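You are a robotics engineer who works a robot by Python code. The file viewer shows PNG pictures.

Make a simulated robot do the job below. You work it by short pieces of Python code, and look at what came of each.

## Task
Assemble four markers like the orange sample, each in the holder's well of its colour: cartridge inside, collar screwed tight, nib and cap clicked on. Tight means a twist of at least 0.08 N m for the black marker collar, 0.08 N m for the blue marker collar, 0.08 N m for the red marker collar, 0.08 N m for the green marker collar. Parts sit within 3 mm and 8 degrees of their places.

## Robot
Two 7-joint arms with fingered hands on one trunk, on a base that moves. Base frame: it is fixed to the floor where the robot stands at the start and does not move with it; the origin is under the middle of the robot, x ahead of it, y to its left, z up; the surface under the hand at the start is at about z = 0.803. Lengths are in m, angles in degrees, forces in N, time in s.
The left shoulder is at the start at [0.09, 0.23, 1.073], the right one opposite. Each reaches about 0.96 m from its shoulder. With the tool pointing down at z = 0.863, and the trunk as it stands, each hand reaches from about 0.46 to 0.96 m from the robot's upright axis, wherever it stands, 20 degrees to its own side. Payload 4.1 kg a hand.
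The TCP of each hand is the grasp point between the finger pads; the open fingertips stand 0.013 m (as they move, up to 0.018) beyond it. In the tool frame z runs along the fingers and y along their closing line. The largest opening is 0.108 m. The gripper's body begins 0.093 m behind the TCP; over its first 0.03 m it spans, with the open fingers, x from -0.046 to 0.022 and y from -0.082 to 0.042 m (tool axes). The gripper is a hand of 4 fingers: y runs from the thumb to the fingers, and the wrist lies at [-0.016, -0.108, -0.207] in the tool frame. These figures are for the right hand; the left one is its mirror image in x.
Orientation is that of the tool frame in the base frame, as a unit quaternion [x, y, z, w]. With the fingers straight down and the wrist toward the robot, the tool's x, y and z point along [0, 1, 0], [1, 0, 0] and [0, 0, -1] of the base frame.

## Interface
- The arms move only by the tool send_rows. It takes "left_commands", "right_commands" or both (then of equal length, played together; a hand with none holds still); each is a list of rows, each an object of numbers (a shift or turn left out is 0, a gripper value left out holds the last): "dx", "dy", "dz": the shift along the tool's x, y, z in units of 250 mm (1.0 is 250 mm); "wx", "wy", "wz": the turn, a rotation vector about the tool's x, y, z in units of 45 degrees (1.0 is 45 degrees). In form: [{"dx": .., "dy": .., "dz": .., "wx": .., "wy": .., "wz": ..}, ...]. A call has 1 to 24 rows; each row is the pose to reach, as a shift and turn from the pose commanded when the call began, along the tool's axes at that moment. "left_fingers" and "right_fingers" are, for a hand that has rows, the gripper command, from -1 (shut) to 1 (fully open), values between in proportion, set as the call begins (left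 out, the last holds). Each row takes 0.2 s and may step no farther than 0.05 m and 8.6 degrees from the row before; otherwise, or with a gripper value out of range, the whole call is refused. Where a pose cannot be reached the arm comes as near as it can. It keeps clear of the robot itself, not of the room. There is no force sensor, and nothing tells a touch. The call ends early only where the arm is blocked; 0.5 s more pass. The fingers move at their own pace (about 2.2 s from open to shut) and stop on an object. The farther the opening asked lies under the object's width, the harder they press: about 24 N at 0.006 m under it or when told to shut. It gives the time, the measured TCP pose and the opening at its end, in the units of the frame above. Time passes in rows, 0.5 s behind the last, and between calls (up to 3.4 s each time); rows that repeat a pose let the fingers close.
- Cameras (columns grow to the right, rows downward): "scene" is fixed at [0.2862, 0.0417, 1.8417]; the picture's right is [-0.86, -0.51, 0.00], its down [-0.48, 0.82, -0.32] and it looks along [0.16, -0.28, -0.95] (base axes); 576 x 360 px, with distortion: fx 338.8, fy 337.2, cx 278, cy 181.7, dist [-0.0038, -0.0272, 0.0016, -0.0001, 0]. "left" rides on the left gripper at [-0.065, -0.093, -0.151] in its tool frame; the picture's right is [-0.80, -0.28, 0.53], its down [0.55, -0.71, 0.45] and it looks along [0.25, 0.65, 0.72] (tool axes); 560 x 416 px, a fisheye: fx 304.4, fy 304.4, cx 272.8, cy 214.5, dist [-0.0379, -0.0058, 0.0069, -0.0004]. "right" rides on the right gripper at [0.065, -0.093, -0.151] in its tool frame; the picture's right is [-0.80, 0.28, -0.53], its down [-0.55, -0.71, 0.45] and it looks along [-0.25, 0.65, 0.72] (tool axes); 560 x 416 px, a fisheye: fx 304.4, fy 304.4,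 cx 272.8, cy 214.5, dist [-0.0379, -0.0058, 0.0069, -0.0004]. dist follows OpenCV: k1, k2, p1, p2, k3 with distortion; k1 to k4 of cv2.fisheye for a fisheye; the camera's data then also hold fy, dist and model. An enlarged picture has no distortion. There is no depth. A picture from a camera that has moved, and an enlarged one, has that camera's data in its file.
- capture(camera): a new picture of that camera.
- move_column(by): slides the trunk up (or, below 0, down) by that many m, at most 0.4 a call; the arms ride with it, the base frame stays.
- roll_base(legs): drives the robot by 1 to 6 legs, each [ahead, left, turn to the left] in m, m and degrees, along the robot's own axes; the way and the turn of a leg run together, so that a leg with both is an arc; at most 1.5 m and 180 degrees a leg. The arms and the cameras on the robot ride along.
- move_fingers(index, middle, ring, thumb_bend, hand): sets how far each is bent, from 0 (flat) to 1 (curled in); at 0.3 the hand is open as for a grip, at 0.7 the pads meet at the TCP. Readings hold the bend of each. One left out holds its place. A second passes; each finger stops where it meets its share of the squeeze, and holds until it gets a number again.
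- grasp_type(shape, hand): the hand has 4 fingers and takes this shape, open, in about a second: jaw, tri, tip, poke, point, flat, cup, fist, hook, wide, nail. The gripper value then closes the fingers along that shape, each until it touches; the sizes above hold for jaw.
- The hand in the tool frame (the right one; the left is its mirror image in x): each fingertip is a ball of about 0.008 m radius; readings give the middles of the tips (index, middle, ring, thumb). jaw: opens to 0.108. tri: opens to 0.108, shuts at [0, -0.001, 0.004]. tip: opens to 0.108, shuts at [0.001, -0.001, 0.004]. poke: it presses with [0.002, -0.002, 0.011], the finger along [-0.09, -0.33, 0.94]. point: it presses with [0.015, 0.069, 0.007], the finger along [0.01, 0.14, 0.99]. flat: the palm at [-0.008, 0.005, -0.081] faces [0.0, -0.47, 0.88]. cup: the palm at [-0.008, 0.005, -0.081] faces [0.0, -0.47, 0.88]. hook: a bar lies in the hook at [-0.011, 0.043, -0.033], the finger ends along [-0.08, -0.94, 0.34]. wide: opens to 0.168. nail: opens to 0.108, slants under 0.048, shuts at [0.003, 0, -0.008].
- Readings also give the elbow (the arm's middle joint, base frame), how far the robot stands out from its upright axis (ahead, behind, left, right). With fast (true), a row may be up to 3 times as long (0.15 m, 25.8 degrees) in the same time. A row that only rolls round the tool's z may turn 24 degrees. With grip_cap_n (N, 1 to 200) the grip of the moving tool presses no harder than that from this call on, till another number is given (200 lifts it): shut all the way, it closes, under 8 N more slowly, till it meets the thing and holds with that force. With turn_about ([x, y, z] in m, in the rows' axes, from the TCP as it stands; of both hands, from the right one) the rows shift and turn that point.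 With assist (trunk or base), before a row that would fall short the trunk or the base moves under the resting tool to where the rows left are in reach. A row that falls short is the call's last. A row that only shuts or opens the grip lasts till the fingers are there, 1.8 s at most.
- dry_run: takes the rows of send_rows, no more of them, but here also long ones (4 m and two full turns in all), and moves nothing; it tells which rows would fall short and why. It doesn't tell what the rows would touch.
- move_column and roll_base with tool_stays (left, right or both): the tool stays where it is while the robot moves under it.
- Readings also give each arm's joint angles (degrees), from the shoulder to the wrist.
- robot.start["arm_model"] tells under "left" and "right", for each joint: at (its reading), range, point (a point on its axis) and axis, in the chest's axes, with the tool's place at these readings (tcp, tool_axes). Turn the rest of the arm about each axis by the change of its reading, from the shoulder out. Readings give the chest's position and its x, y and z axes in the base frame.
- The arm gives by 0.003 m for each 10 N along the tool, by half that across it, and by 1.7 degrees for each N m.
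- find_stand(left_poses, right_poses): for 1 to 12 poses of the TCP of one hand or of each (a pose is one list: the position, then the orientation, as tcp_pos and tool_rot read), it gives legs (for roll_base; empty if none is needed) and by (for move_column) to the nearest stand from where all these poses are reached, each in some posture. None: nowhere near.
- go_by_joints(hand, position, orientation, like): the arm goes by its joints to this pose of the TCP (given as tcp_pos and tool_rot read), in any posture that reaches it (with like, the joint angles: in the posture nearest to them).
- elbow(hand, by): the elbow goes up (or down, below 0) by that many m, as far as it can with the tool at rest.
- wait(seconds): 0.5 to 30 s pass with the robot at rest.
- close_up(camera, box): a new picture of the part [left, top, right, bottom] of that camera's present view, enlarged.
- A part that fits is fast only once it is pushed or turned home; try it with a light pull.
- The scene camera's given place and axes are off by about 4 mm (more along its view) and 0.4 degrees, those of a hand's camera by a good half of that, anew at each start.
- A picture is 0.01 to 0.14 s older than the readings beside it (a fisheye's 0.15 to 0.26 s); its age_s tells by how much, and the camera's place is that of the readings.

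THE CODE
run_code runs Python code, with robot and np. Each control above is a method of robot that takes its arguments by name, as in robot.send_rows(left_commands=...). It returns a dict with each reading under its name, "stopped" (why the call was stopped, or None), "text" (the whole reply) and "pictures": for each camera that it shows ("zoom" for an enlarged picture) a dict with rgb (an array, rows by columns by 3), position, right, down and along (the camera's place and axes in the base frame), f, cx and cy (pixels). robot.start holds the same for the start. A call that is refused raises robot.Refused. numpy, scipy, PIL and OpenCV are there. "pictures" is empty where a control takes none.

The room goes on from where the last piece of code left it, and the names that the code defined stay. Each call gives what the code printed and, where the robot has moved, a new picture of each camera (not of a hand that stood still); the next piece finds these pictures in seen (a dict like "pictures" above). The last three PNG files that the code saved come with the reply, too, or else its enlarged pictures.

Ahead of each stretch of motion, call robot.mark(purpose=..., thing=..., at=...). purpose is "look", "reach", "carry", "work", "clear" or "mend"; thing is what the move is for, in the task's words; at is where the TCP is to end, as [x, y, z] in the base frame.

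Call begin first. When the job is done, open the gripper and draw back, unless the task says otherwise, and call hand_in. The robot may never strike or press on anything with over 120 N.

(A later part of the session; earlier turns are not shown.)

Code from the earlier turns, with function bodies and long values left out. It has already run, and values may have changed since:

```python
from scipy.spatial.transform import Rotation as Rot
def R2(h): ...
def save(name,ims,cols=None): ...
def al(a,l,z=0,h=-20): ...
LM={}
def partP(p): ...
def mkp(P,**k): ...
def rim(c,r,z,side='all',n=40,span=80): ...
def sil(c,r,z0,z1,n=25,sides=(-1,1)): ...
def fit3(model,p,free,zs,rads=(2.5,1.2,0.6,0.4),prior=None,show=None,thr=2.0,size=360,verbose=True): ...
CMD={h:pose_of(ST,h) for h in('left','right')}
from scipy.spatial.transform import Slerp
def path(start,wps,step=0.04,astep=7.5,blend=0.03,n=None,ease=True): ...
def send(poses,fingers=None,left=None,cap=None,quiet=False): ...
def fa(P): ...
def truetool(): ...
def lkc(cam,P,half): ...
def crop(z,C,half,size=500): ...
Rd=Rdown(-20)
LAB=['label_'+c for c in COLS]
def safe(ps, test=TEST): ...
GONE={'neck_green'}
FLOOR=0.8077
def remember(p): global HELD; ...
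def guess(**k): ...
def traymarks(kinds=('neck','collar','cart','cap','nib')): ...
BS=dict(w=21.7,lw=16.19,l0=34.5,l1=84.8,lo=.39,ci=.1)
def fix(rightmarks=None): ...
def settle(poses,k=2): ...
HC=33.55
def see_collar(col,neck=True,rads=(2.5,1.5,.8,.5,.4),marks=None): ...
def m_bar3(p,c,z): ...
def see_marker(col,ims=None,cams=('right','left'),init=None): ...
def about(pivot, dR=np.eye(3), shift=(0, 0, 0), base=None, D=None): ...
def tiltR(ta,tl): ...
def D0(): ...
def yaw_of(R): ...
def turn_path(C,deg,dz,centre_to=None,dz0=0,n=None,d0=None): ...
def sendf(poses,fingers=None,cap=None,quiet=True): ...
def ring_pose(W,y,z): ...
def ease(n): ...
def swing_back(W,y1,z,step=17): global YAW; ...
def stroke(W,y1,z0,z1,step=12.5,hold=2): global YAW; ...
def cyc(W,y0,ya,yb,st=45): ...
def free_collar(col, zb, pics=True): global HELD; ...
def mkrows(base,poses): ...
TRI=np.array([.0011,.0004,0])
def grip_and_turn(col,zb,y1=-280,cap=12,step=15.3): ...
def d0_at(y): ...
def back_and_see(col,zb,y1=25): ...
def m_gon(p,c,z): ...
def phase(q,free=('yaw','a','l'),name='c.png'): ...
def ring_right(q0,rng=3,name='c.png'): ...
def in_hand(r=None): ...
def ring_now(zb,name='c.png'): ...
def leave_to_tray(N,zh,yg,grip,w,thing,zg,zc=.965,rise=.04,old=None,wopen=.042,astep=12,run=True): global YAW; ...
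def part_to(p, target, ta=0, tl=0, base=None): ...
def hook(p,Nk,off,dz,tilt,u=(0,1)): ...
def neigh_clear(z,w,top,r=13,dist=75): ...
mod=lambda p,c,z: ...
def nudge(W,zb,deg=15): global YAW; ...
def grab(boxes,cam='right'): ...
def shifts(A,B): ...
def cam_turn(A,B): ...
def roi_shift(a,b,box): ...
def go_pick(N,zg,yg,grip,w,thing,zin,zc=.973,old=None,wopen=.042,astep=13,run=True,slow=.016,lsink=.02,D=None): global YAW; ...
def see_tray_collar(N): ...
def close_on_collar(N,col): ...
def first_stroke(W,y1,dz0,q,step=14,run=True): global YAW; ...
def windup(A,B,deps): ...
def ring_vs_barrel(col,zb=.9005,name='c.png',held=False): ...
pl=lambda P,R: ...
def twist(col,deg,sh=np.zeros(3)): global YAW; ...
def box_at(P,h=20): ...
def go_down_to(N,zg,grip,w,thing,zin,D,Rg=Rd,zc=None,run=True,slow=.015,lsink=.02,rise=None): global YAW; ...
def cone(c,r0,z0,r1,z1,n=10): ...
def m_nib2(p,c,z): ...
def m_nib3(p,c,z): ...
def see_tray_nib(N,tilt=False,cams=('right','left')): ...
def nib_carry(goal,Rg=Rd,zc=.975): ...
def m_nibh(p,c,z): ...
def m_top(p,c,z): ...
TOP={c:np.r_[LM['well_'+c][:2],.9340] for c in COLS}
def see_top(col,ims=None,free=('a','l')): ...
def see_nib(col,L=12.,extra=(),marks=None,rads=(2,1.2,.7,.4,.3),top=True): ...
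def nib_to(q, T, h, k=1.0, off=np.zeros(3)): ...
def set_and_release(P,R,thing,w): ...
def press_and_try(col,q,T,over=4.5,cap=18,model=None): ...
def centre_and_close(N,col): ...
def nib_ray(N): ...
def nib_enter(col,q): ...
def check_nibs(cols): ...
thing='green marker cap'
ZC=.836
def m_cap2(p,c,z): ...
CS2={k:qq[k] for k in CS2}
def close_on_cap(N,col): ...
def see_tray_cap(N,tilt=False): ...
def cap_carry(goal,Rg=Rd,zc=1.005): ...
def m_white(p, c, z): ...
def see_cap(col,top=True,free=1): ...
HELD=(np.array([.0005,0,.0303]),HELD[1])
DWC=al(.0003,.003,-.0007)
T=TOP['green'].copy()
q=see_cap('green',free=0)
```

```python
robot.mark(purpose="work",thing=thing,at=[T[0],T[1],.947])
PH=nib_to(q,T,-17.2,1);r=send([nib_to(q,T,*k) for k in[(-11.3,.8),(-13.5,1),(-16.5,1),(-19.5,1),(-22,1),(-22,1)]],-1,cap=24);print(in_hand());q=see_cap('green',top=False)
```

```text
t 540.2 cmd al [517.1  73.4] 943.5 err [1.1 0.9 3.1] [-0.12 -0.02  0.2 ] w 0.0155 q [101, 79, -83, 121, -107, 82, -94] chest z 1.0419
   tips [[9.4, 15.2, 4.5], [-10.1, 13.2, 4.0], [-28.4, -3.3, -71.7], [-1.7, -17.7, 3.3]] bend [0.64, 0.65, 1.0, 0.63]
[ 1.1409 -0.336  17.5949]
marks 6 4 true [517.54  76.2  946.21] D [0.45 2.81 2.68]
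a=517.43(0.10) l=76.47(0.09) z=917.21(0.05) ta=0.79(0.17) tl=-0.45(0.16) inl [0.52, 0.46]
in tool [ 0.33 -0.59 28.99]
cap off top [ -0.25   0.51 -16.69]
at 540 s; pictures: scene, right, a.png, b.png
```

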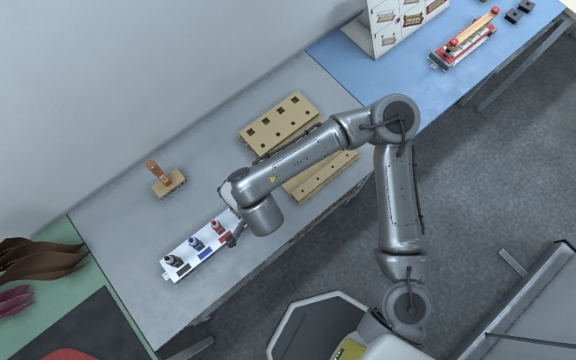

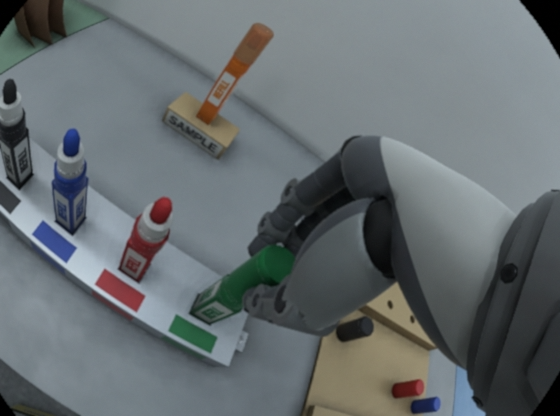

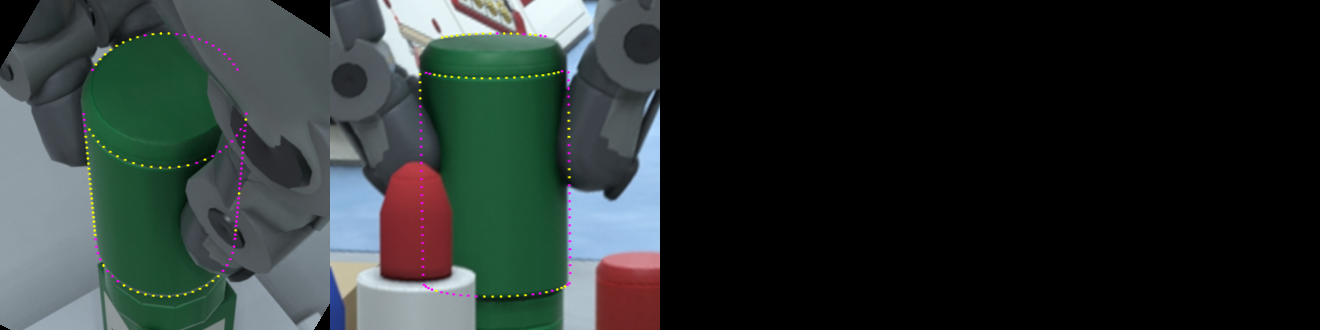

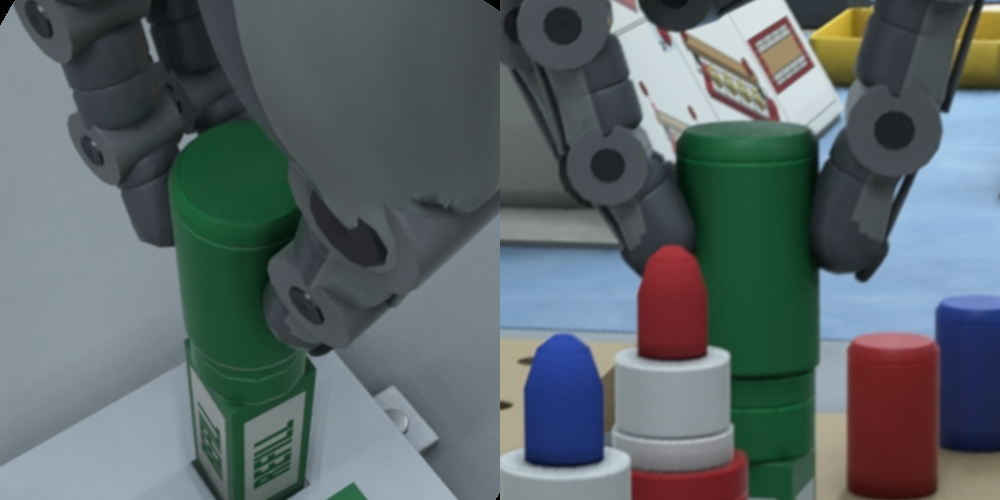

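```python
def try_cap(col,q):
    Pt,Rt=truetool();P,R=CMD['right'];C=partP(q)-[0,0,.005];im=[crop(lkc(c,C,.035),C,.028,400) for c in('right','left')]
    P0=P+[0,0,(Pt-P)[2]+.001]
    r=send([(P0+[0,0,d/1000],R) for d in(0,3,5,5)],-1,cap=12);Pt,Rt=fix(LAB+traymarks(('cap',)))
    save('c.png',im+[crop(lkc(c,C,.035),C,.028,400) for c in('right','left')]);q=see_cap(col,top=False)
    b,top=see_marker(col,cams=('right','left'),init=mkp(np.r_[LM['well_'+col][:2],FLOOR+.0002+partP(q)[2]-.9171],**BS));print('cap above barrel foot',q['z']-b['z']);return P0,R
PH=try_cap('green',q)
```

```text
t 541.5 cmd al [517.1  73.4] 952.2 err [ 1.2 -0.  -1.3] [-0.09  0.14  0.04] w 0.0154 q [101, 79, -82, 121, -106, 83, -94] chest z 1.0427
   tips [[11.5, 13.6, 4.4], [-9.1, 14.4, 4.3], [-28.4, -3.3, -71.7], [-1.1, -20.0, 4.6]] bend [0.65, 0.65, 1.0, 0.63]
marks 6 4 true [517.4   75.5  951.17] D [ 0.32  2.11 -1.05]
marks 6 4 true [517.41  75.5  951.17] D [ 0.32  2.11 -1.05]
a=516.99(0.10) l=75.98(0.08) z=921.11(0.05) ta=0.43(0.17) tl=-0.49(0.16) inl [0.56, 0.42]
in tool [ 0.58 -0.85 30.04]
cap off top [ -0.69   0.02 -12.79]
a=517.97(0.10) l=75.68(0.10) z=808.08(0.10) ta=-0.05(0.09) tl=-0.05(0.09) yaw=-23.34(0.14) inl [1.0, 0.5]
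neck top [517.88  75.6  910.18] off well [ 0.07 -0.13 74.55]
cap above barrel foot 113.0294509624157
at 541 s; pictures: scene, right, c.png, a.png, b.png
```

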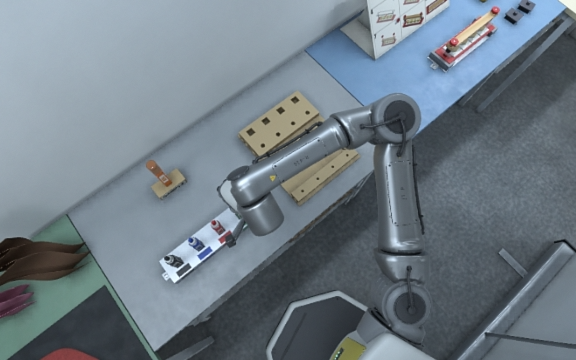

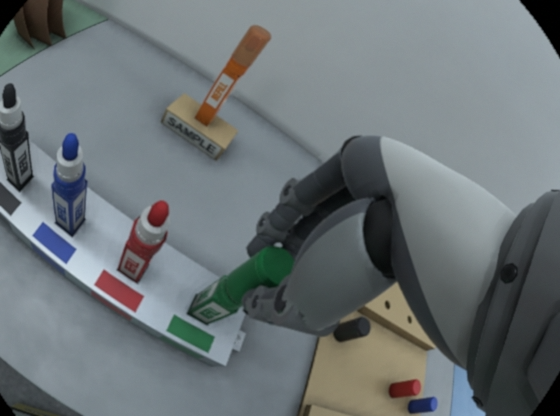

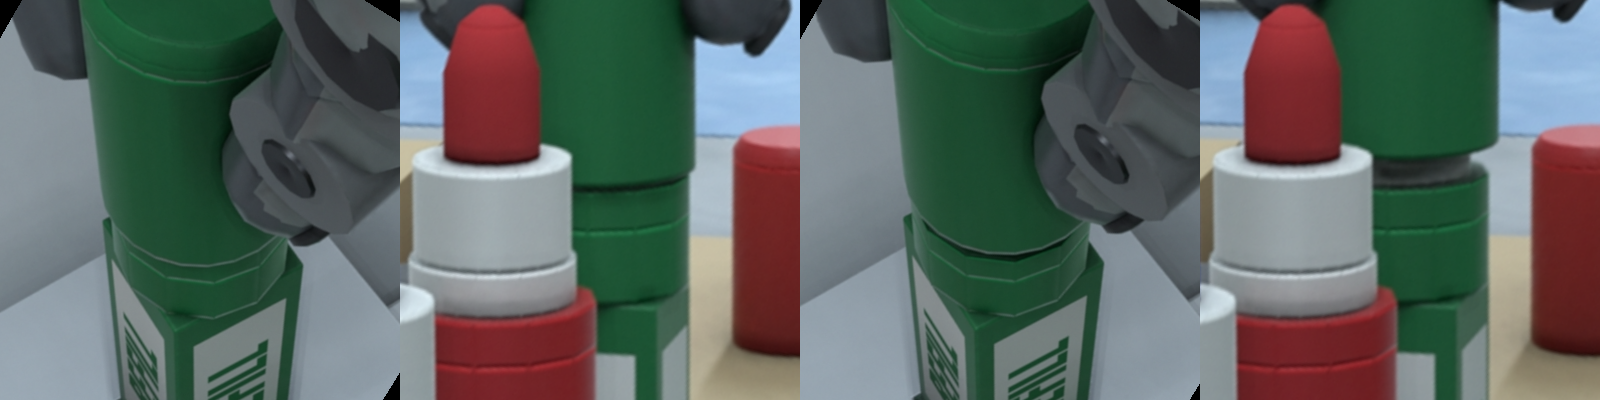

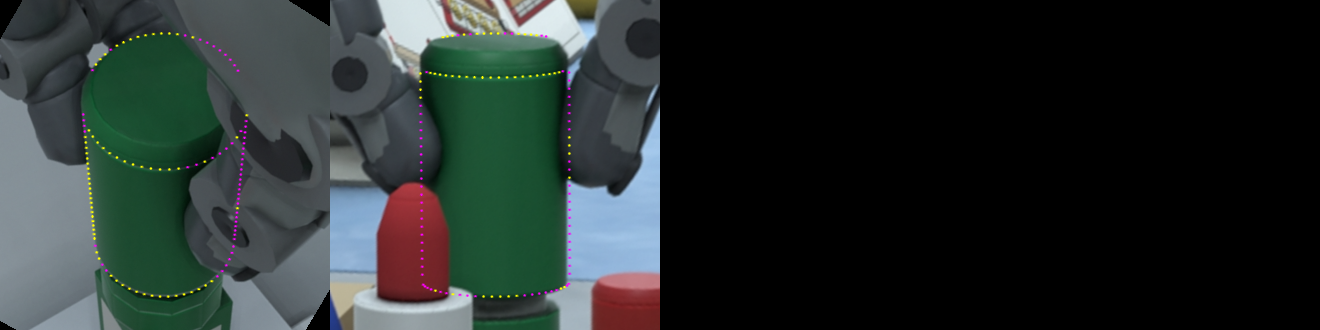

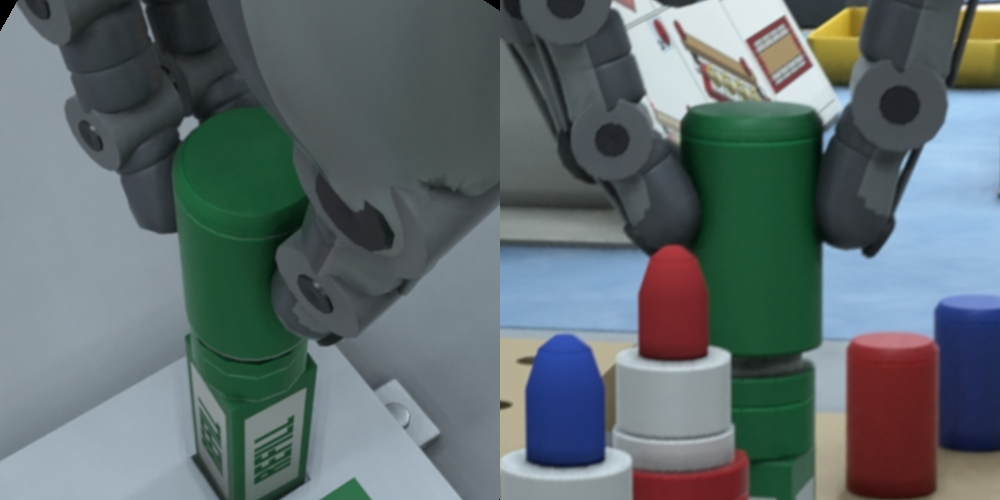

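```python
robot.mark(purpose="work",thing=thing,at=[T[0],T[1],.947])
r=send([nib_to(q,T,*k) for k in[(-9,.6),(-7.5,1),(-11,1),(-16,1),(-20.5,1),(-24.5,1),(-27.5,1),(-27.5,1)]],-1,cap=24);print(in_hand());q=see_cap('green',top=False)
C=partP(q)-[0,0,.003];save('c.png',[crop(lkc(c,C,.025),C,.02,500) for c in('right','left')])
```

```text
t 543.6 cmd al [517.1  73. ] 941.4 err [0.3 2.6 5.2] [-0.1  -0.46 -0.05] w 0.015 q [101, 78, -82, 122, -108, 83, -93] chest z 1.0419
   tips [[7.7, 14.7, 4.1], [-10.6, 14.9, 3.9], [-28.4, -3.3, -71.7], [-1.4, -19.2, 3.3]] bend [0.64, 0.65, 1.0, 0.63]
[-1.6223 -0.9689 18.2324]
marks 6 4 true [517.1   76.03 945.46] D [0.01 3.04 4.06]
a=517.60(0.07) l=75.53(0.09) z=916.27(0.06) ta=-0.60(0.16) tl=-0.60(0.17) inl [0.47, 0.52]
in tool [-0.27 -0.54 29.2 ]
cap off top [ -0.08  -0.43 -17.63]
at 544 s; pictures: scene, right, a.png, b.png, c.png
```

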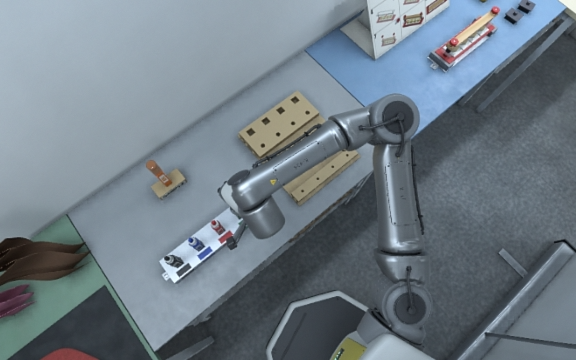

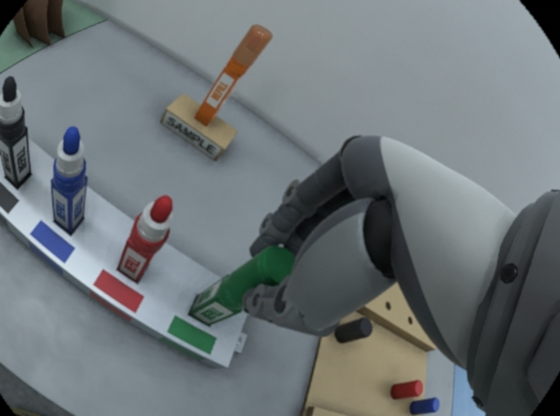

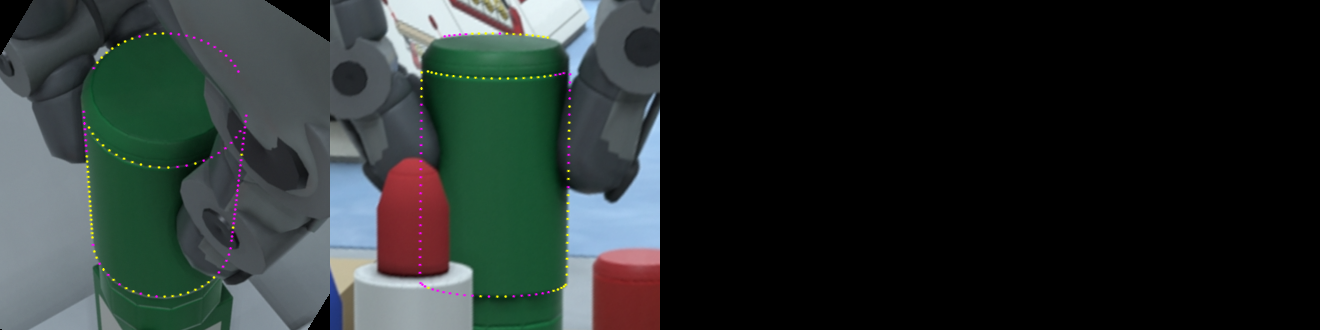

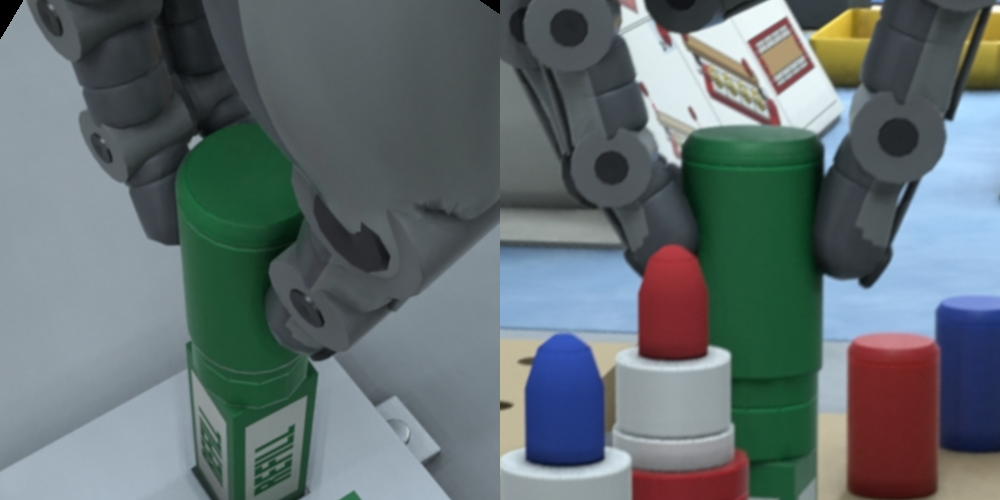

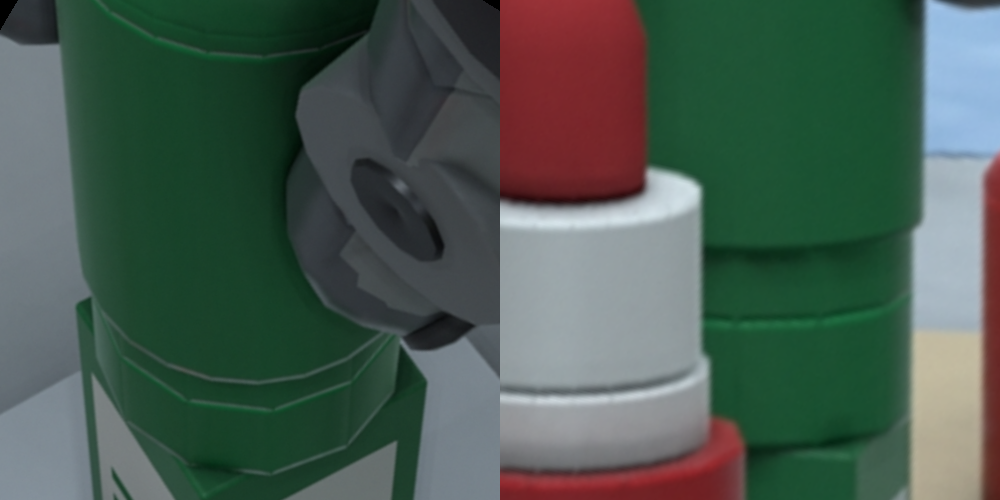

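```python
PH=try_cap('green',q)
```

```text
t 544.9 cmd al [517.1  73. ] 951.5 err [-0.4 -0.4 -1.1] [-0.11 -0.05 -0.06] w 0.0152 q [102, 79, -84, 122, -107, 83, -94] chest z 1.0433
   tips [[10.4, 14.1, 3.8], [-8.8, 15.3, 4.1], [-28.4, -3.3, -71.7], [-0.6, -21.2, 3.4]] bend [0.65, 0.64, 1.0, 0.63]
marks 6 4 true [517.88  74.23 950.39] D [ 0.79  1.24 -1.07]
marks 6 4 true [517.88  74.23 950.39] D [ 0.79  1.24 -1.07]
a=517.65(0.08) l=74.70(0.10) z=920.13(0.05) ta=-0.29(0.17) tl=-1.42(0.16) inl [0.48, 0.49]
in tool [ 0.77 -1.13 30.24]
cap off top [ -0.04  -1.26 -13.77]
a=518.48(0.09) l=75.43(0.10) z=811.98(0.09) ta=-0.48(0.09) tl=-0.51(0.09) yaw=-20.56(0.12) inl [1.0, 0.52]
neck top [517.62  74.51 914.08] off well [-0.19 -1.21 78.44]
cap above barrel foot 108.14508655493285
at 545 s; pictures: scene, right, c.png, a.png, b.png
```

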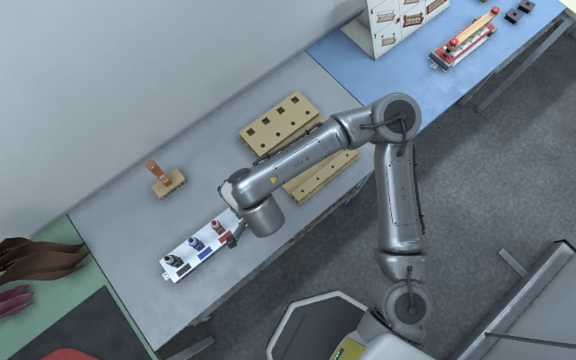

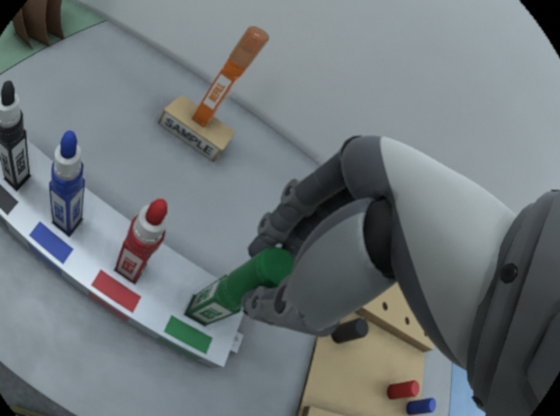

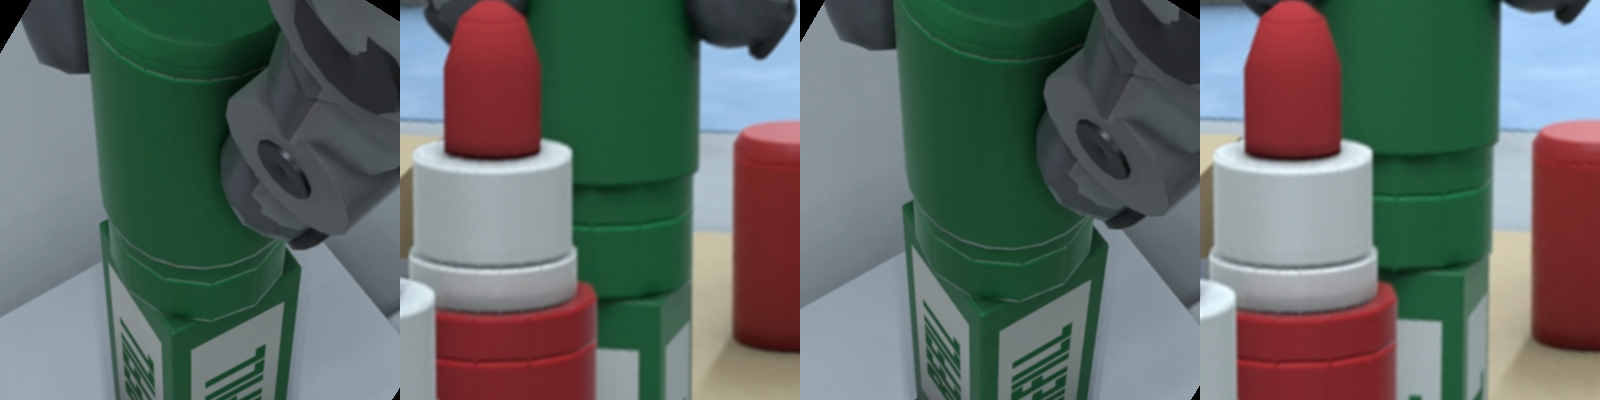

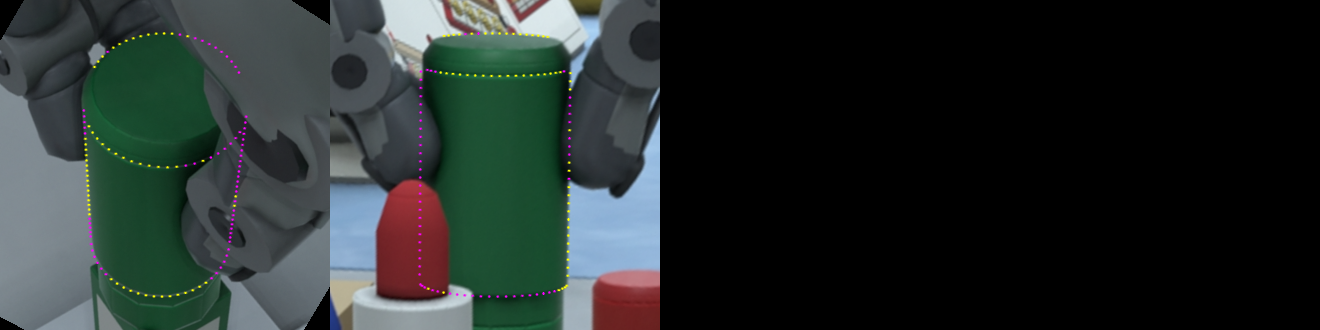

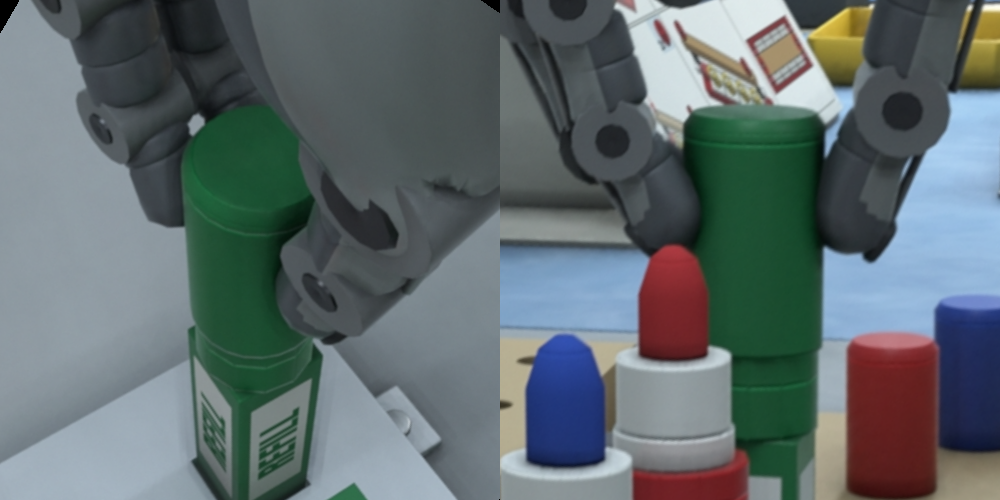

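```python
set_and_release(PH[0]+[0,0,.0012],PH[1],thing,.040)
col='red';thing='red marker cap';N=LM['cap_red']
r=go_down_to(N,ZC,TRI,.038,thing,.880,al(.0007,.002,-.0015),zc=.988,lsink=.02)
q=see_tray_cap(N)
```

```text
t 551.1 cmd al [ 533.7 -262.4] 837.5 err [ 0.4  0.4 -1.3] [ 0.07 -0.09 -0.2 ] w 0.0364 q [82, 120, -101, 112, -101, 38, -142] chest z 1.043
   tips [[9.6, 27.1, 4.4], [-9.4, 26.8, 3.8], [-27.2, -6.2, -59.7], [-2.0, -27.2, 3.0]] bend [0.56, 0.56, 0.95, 0.57]
marks 2 4 true [ 534.82 -260.74  836.07] D [ 1.1   1.71 -1.43]
a=535.08(0.03) l=-259.43(0.05) inl [0.67, 0.65]
in tool [ 1.27  0.14 30.07]
at 551 s; pictures: scene, right, a.png
```

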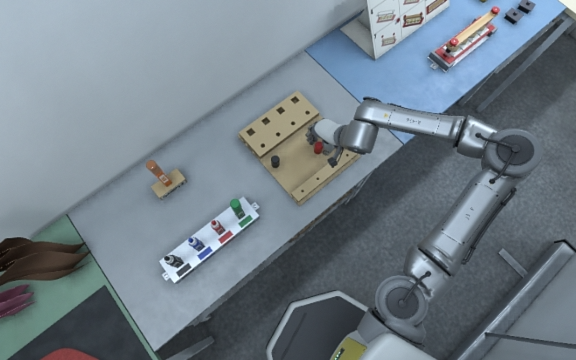

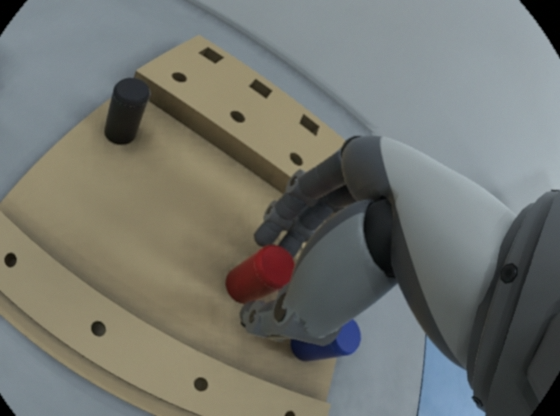

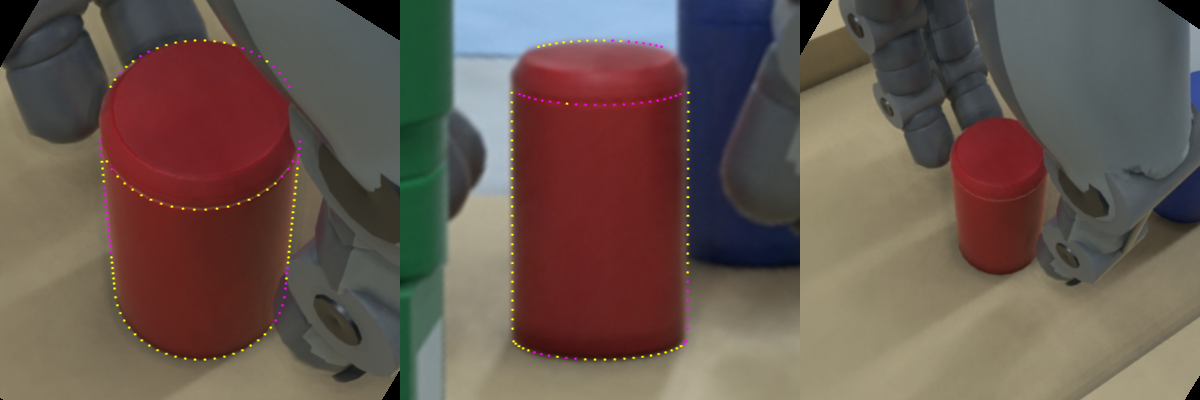

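```python
r=send([CMD['right']],-1,cap=12);print(in_hand());GONE.add('cap_red');q=see_tray_cap(N,tilt=True)
t=fit3(m_top,mkp(np.r_[LM['well_red'][:2],.9339]),['a'],[lkc('left',TOP['red'],.024)]);TOP['red']=al(t['a']/1000,.1512,.9339)
```

```text
t 552.6 cmd al [ 533.7 -262.4] 837.5 err [ 0.4  0.4 -1.3] [ 0.07 -0.09 -0.2 ] w 0.018 q [82, 120, -101, 112, -101, 38, -142] chest z 1.043
   tips [[10.2, 17.2, 4.9], [-8.7, 16.0, 3.4], [-26.8, -6.6, -64.4], [-1.4, -18.9, 2.6]] bend [0.62, 0.64, 0.98, 0.62]
[ 1.805  -0.0161 19.1539]
marks 1 4 true [ 535.   -260.46  836.51] D [ 1.29  1.98 -0.99]
a=535.29(0.08) l=-260.41(0.09) ta=0.82(0.14) tl=1.64(0.16) inl [0.56, 0.47]
in tool [ 0.03  0.16 30.51]
a=517.45(0.07) inl [0.61]
at 553 s; pictures: scene, right, a.png
```

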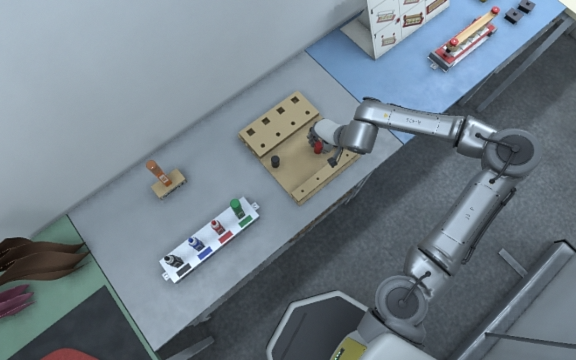

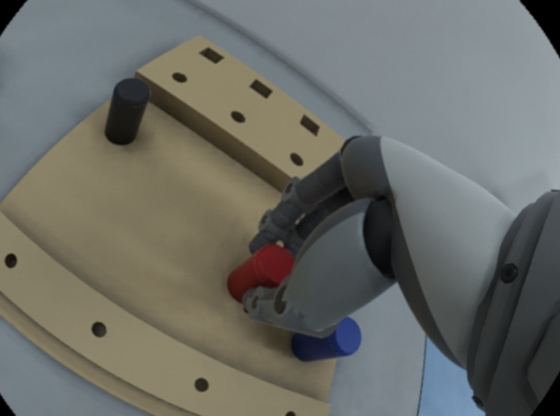

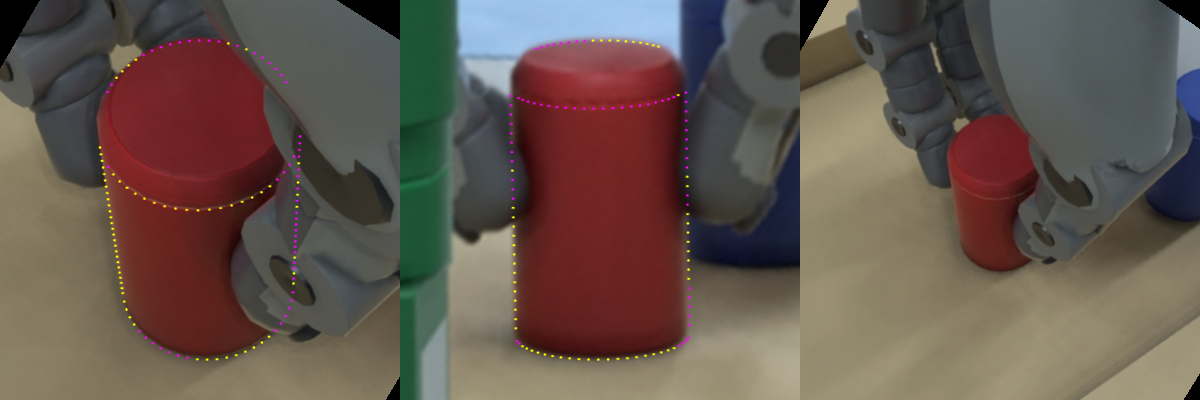

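```python
def cap_over(col,q,D,h=2.6,zc=1.012):
    T=TOP[col];Rg=tiltR(q['ta']+.3,q['tl']).T@Rd;goal=T+[0,0,h/1000]-Rg@HELD[0]-D
    P,R=CMD['right'];sl=Slerp([0,1],Rot.from_matrix([R,Rg]));p1=[(P+[0,0,.010],R)]
    lp,lg=(P[:2]@R2(-20))[1],(goal[:2]@R2(-20))[1];f=float(np.clip((.0-lp)/(lg-lp),.2,.75));V=P+(goal-P)*f;V[2]=zc
    p2=path(p1[-1],[(P+[0,0,.07],R),(V,sl(f).as_matrix()),(np.r_[goal[:2],zc],Rg),(goal+[0,0,.027],Rg)],step=.046,astep=8.3,blend=[.02,.035,.01])
    ps=settle(p1+p2+[(goal+[0,0,d],Rg) for d in(.018,.008,0)]);assert len(ps)<=24,len(ps)
    assert safe(ps[:-2],[(np.r_[goal[:2],.94],Rg)])
    robot.mark(purpose="carry",thing=thing,at=[goal[0],goal[1],.947])
    r=send(ps);print(in_hand());return see_cap(col)
q=cap_over('red',q,al(.0008,.0028,-.0006))
```

```text
t 557.7 cmd al [515.9 147.5] 967.6 err [ 0.4  0.2 -2.4] [ 0.02 -0.08  0.21] w 0.018 q [104, 68, -82, 116, -105, 85, -89] chest z 1.0444
   tips [[9.8, 16.4, 3.4], [-8.2, 15.2, 4.4], [-26.4, -3.8, -71.1], [-1.4, -18.9, 2.6]] bend [0.63, 0.64, 1.0, 0.62]
[ 1.8878 -0.5164 18.6753]
marks 5 4 true [516.12 149.66 965.74] D [ 0.23  2.16 -1.85]
a=516.48(0.06) l=151.33(0.08) z=936.27(0.05) ta=-0.23(0.13) tl=-1.16(0.15) inl [0.56, 0.7]
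in tool [ 0.8  -0.23 29.51]
a=517.29(0.04) l=151.19(0.06) inl [0.8, 0.86]
top off well [-0.48  0.5  98.26]
cap off top [-0.81  0.14  2.37]
at 558 s; pictures: scene, right, a.png, b.png
```

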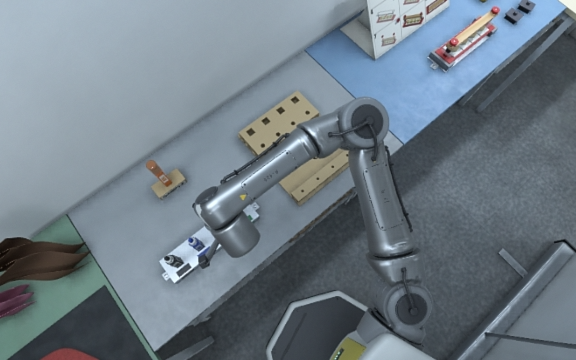

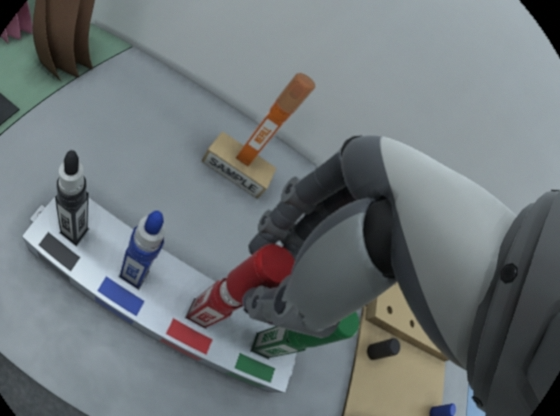

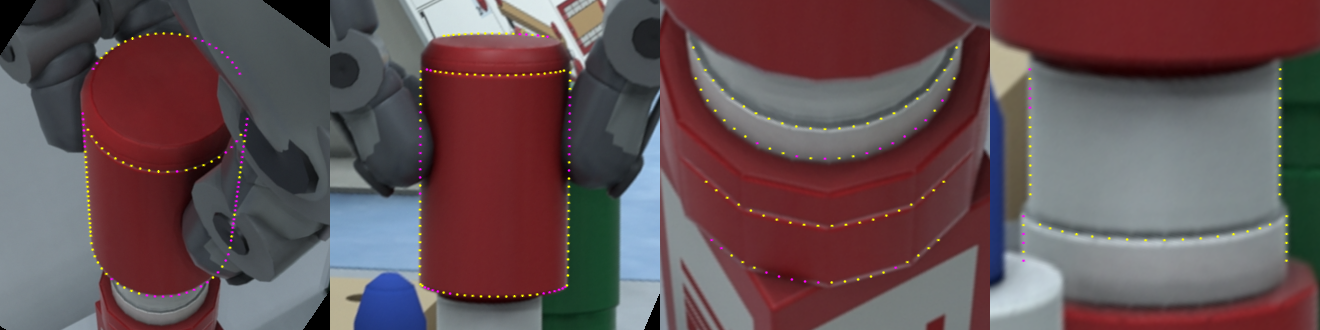

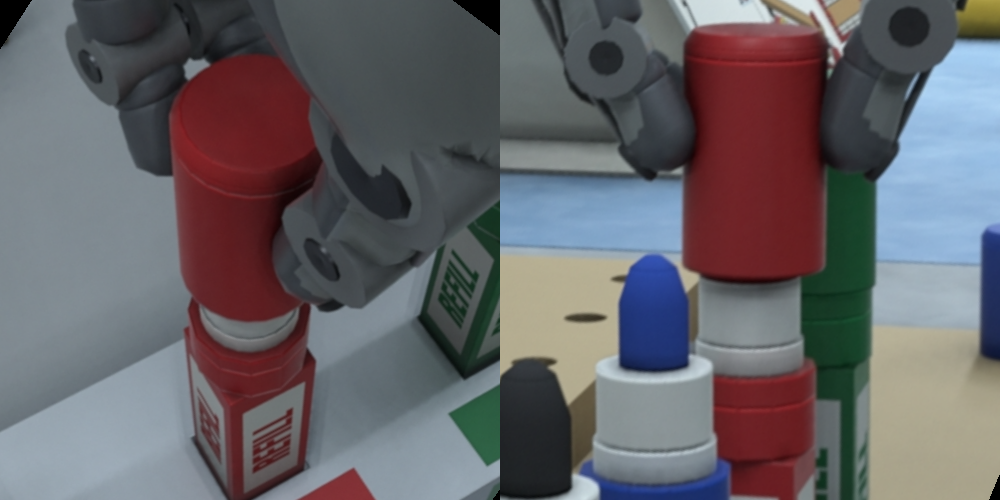

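```python
def cap_on(col,q):
    T=TOP[col].copy();h0=(partP(q)-T)[2]*1000
    send([nib_to(q,T,*k) for k in[(max(1.4,h0-1),1.05),(.2,1.05),(-3.5,1.05),(-8.5,1),(-9,1)]],quiet=True);q=see_cap(col,top=False)
    d=(partP(q)-T)*1000
    if d[2]>-7 or np.linalg.norm(d[:2])>2.5: print('not free');return q,False
    robot.mark(purpose="work",thing=thing,at=[T[0],T[1],.947])
    send([nib_to(q,T,*k) for k in[(-11,.8),(-15.5,1),(-20.5,1),(-25,1),(-28.5,1),(-28.5,1)]],-1,cap=24);print(in_hand());q=see_cap(col,top=False)
    C=partP(q)-[0,0,.003];save('c.png',[crop(lkc(c,C,.025),C,.02,500) for c in('right','left')]);return q,True
q,ok=cap_on('red',q)
```

```text
marks 6 4 true [516.95 150.91 955.55] D [ 0.14  2.97 -0.7 ]
a=517.20(0.07) l=152.19(0.09) z=926.11(0.05) ta=-0.05(0.14) tl=-0.20(0.15) inl [0.57, 0.65]
in tool [ 0.98 -0.23 29.45]
cap off top [-0.09  1.   -7.79]
t 560.9 cmd al [516.9 147. ] 935.5 err [0.1 1.3 8.4] [-0.05 -0.41 -0.12] w 0.016 q [102, 66, -83, 116, -108, 85, -87] chest z 1.044
   tips [[10.0, 17.3, 5.1], [-8.2, 15.2, 4.4], [-26.4, -3.8, -71.1], [-0.9, -18.7, 3.2]] bend [0.63, 0.65, 1.0, 0.62]
[ 2.7944 -0.1685 18.8962]
marks 5 4 true [516.85 150.08 944.13] D [-0.07  3.04  8.59]
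a=517.10(0.09) l=151.76(0.09) z=916.13(0.05) ta=0.60(0.16) tl=-0.25(0.15) inl [0.62, 0.49]
in tool [ 1.41 -0.33 28.01]
cap off top [ -0.19   0.57 -17.77]
at 561 s; pictures: scene, right, a.png, b.png, c.png
```

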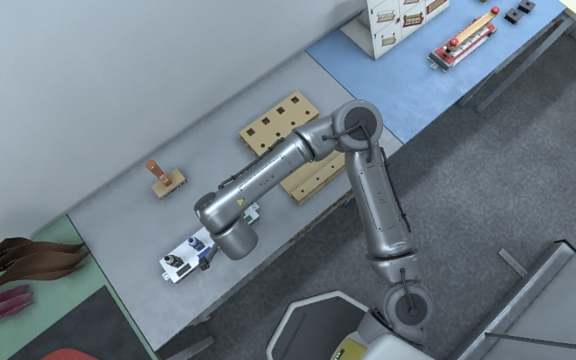

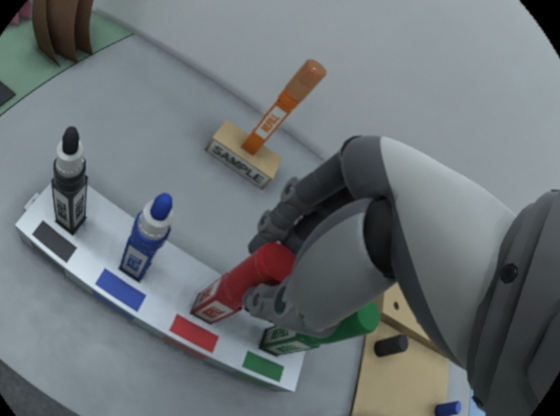

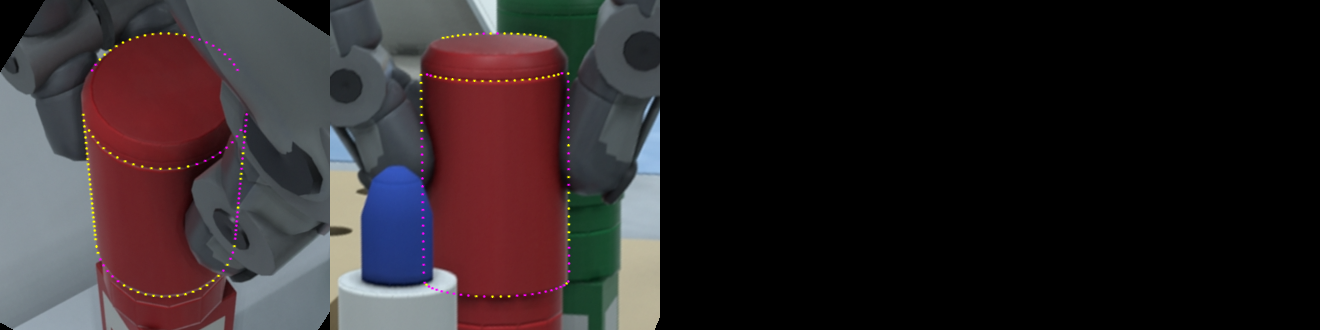

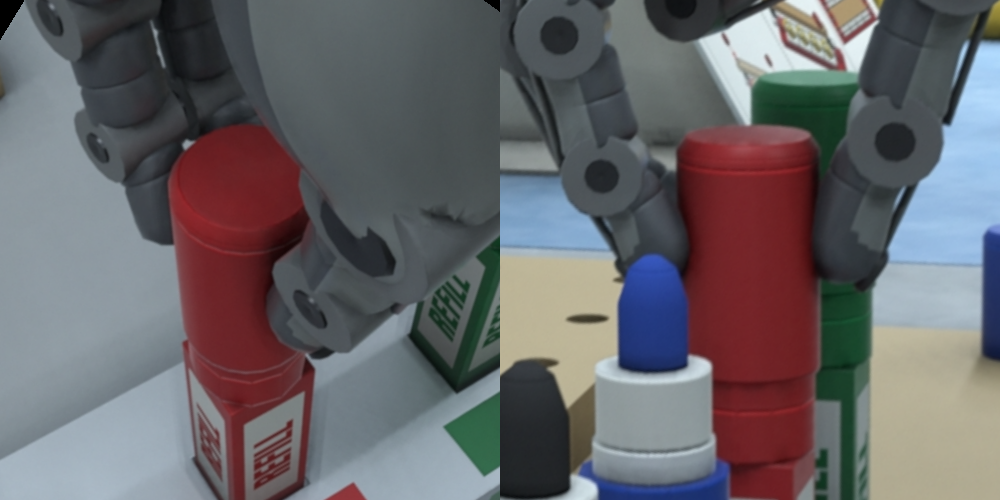

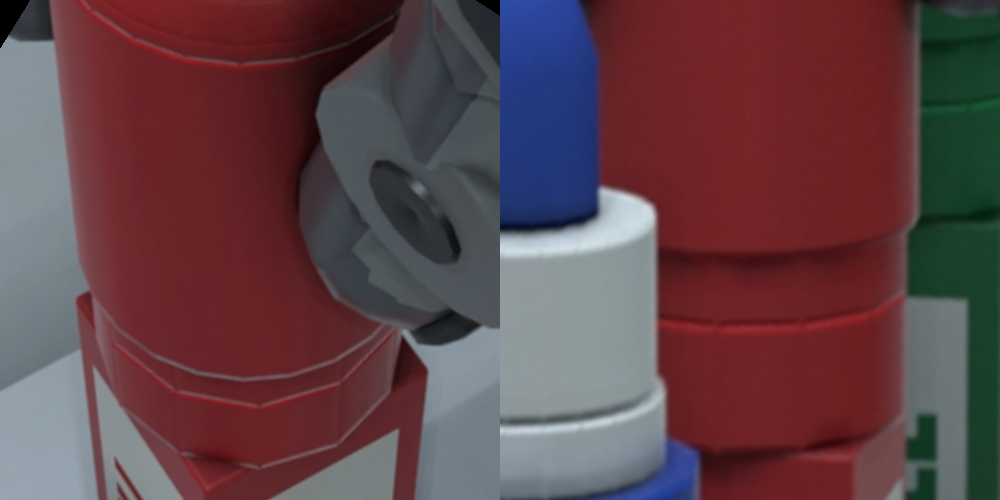

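```python
PH=try_cap('red',q)
```

```text
t 562.2 cmd al [516.9 147. ] 950.1 err [ 0.4  1.  -0.1] [-0.08 -0.16 -0.05] w 0.0165 q [103, 67, -83, 116, -107, 86, -88] chest z 1.0436
   tips [[10.0, 17.3, 5.1], [-8.2, 15.2, 4.4], [-26.4, -3.8, -71.1], [-1.4, -18.6, 2.7]] bend [0.62, 0.64, 1.0, 0.62]
marks 6 4 true [517.3  149.02 949.02] D [ 0.37  1.98 -1.11]
marks 6 4 true [517.3  149.02 949.02] D [ 0.37  1.98 -1.11]
a=517.30(0.09) l=150.71(0.08) z=919.31(0.05) ta=0.84(0.16) tl=-0.28(0.15) inl [0.66, 0.55]
in tool [ 1.54 -0.41 29.72]
cap off top [  0.01  -0.47 -14.59]
a=517.34(0.11) l=150.11(0.09) z=810.88(0.09) ta=0.15(0.11) tl=0.21(0.09) yaw=-20.58(0.12) inl [1.0, 0.53]
neck top [517.62 150.49 912.98] off well [-0.15 -0.2  77.34]
cap above barrel foot 108.42597737889639
at 562 s; pictures: scene, right, c.png, a.png, b.png
```

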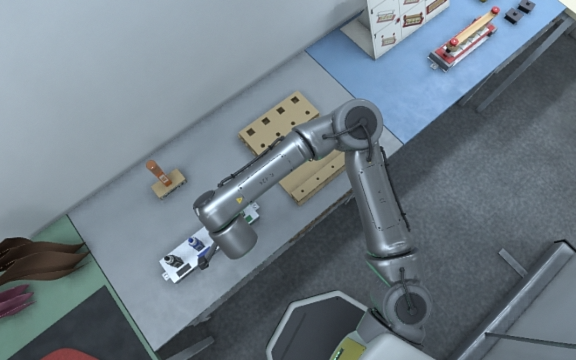

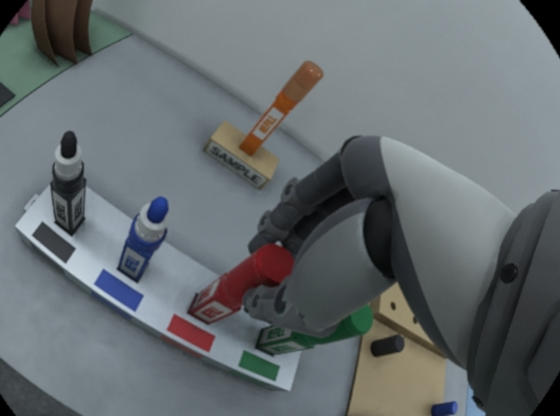

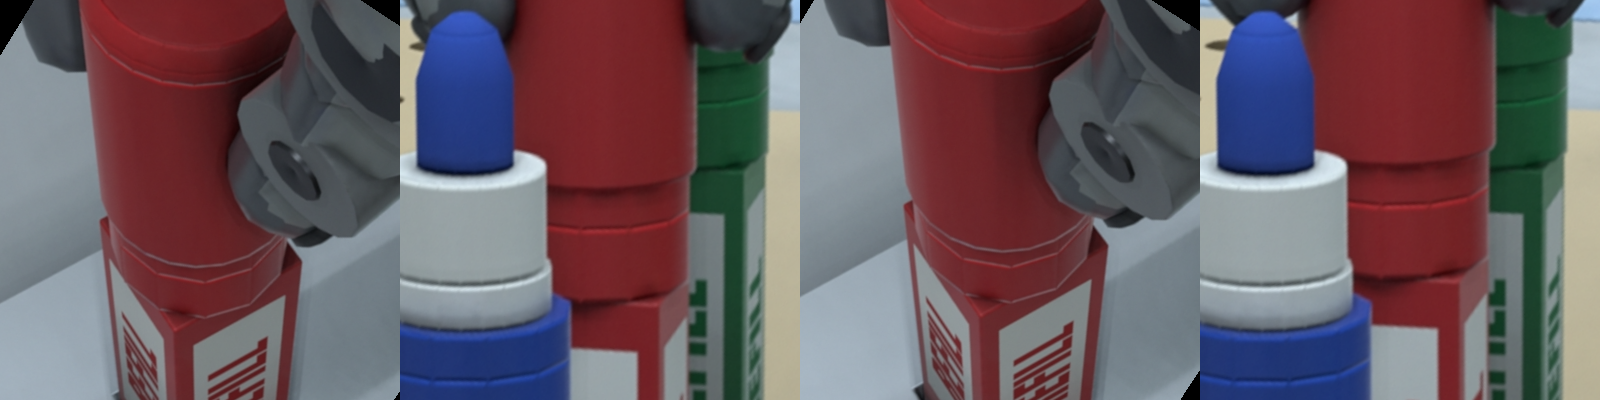

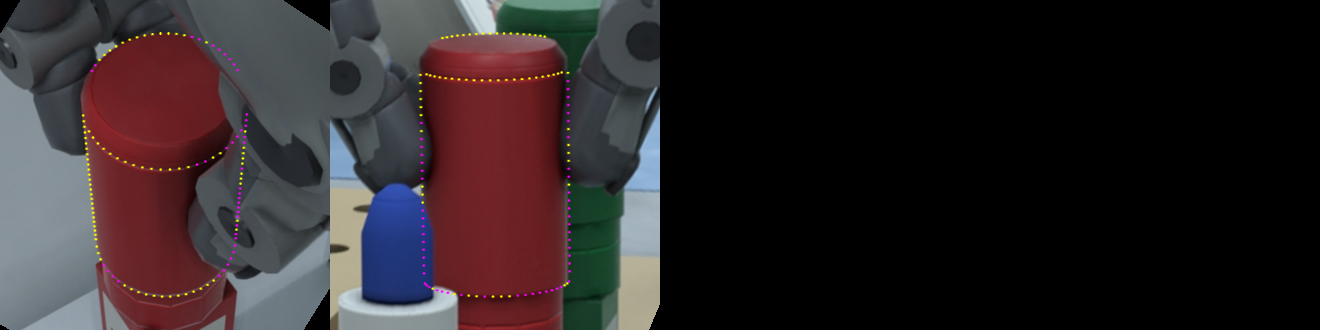

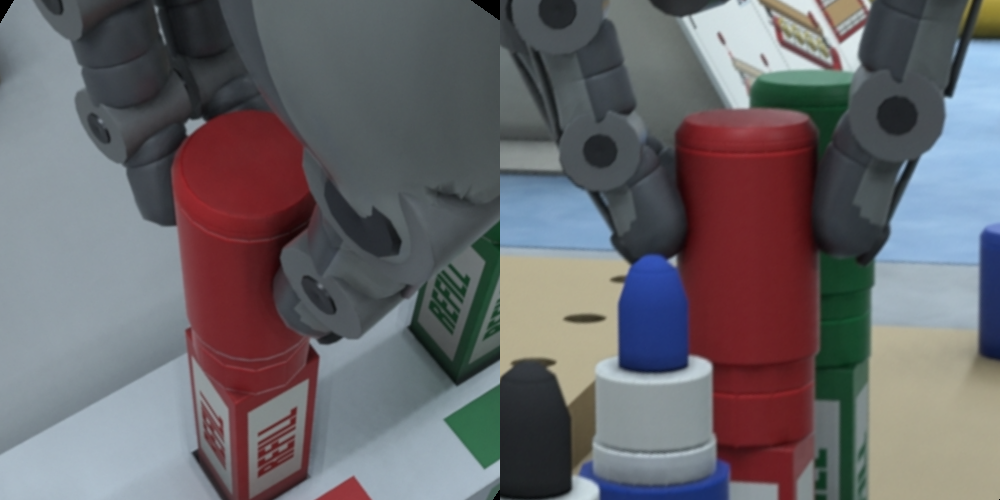

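```python
set_and_release(PH[0]+[0,0,.0018],PH[1],thing,.040)
col='blue';thing='blue marker cap';N=LM['cap_blue']
r=go_down_to(N,ZC,TRI,.038,thing,.880,al(.0009,.002,-.0017),zc=.992,lsink=.02)
q=see_tray_cap(N)
```

```text
t 569.2 cmd al [ 514.9 -325.1] 837.7 err [1.  0.1 1.4] [ 0.04 -0.25  0.21] w 0.0366 q [88, 128, -111, 107, -90, 34, -161] chest z 1.0412
   tips [[9.3, 26.9, 3.8], [-9.3, 27.1, 4.8], [-26.8, -8.4, -59.7], [-2.2, -26.9, 2.4]] bend [0.56, 0.56, 0.95, 0.57]
marks 2 4 true [ 515.6  -323.38  836.81] D [ 0.71  1.72 -0.89]
a=516.67(0.04) l=-322.21(0.06) inl [0.52, 0.49]
in tool [ 1.07  0.91 30.82]
at 569 s; pictures: scene, right, a.png
```

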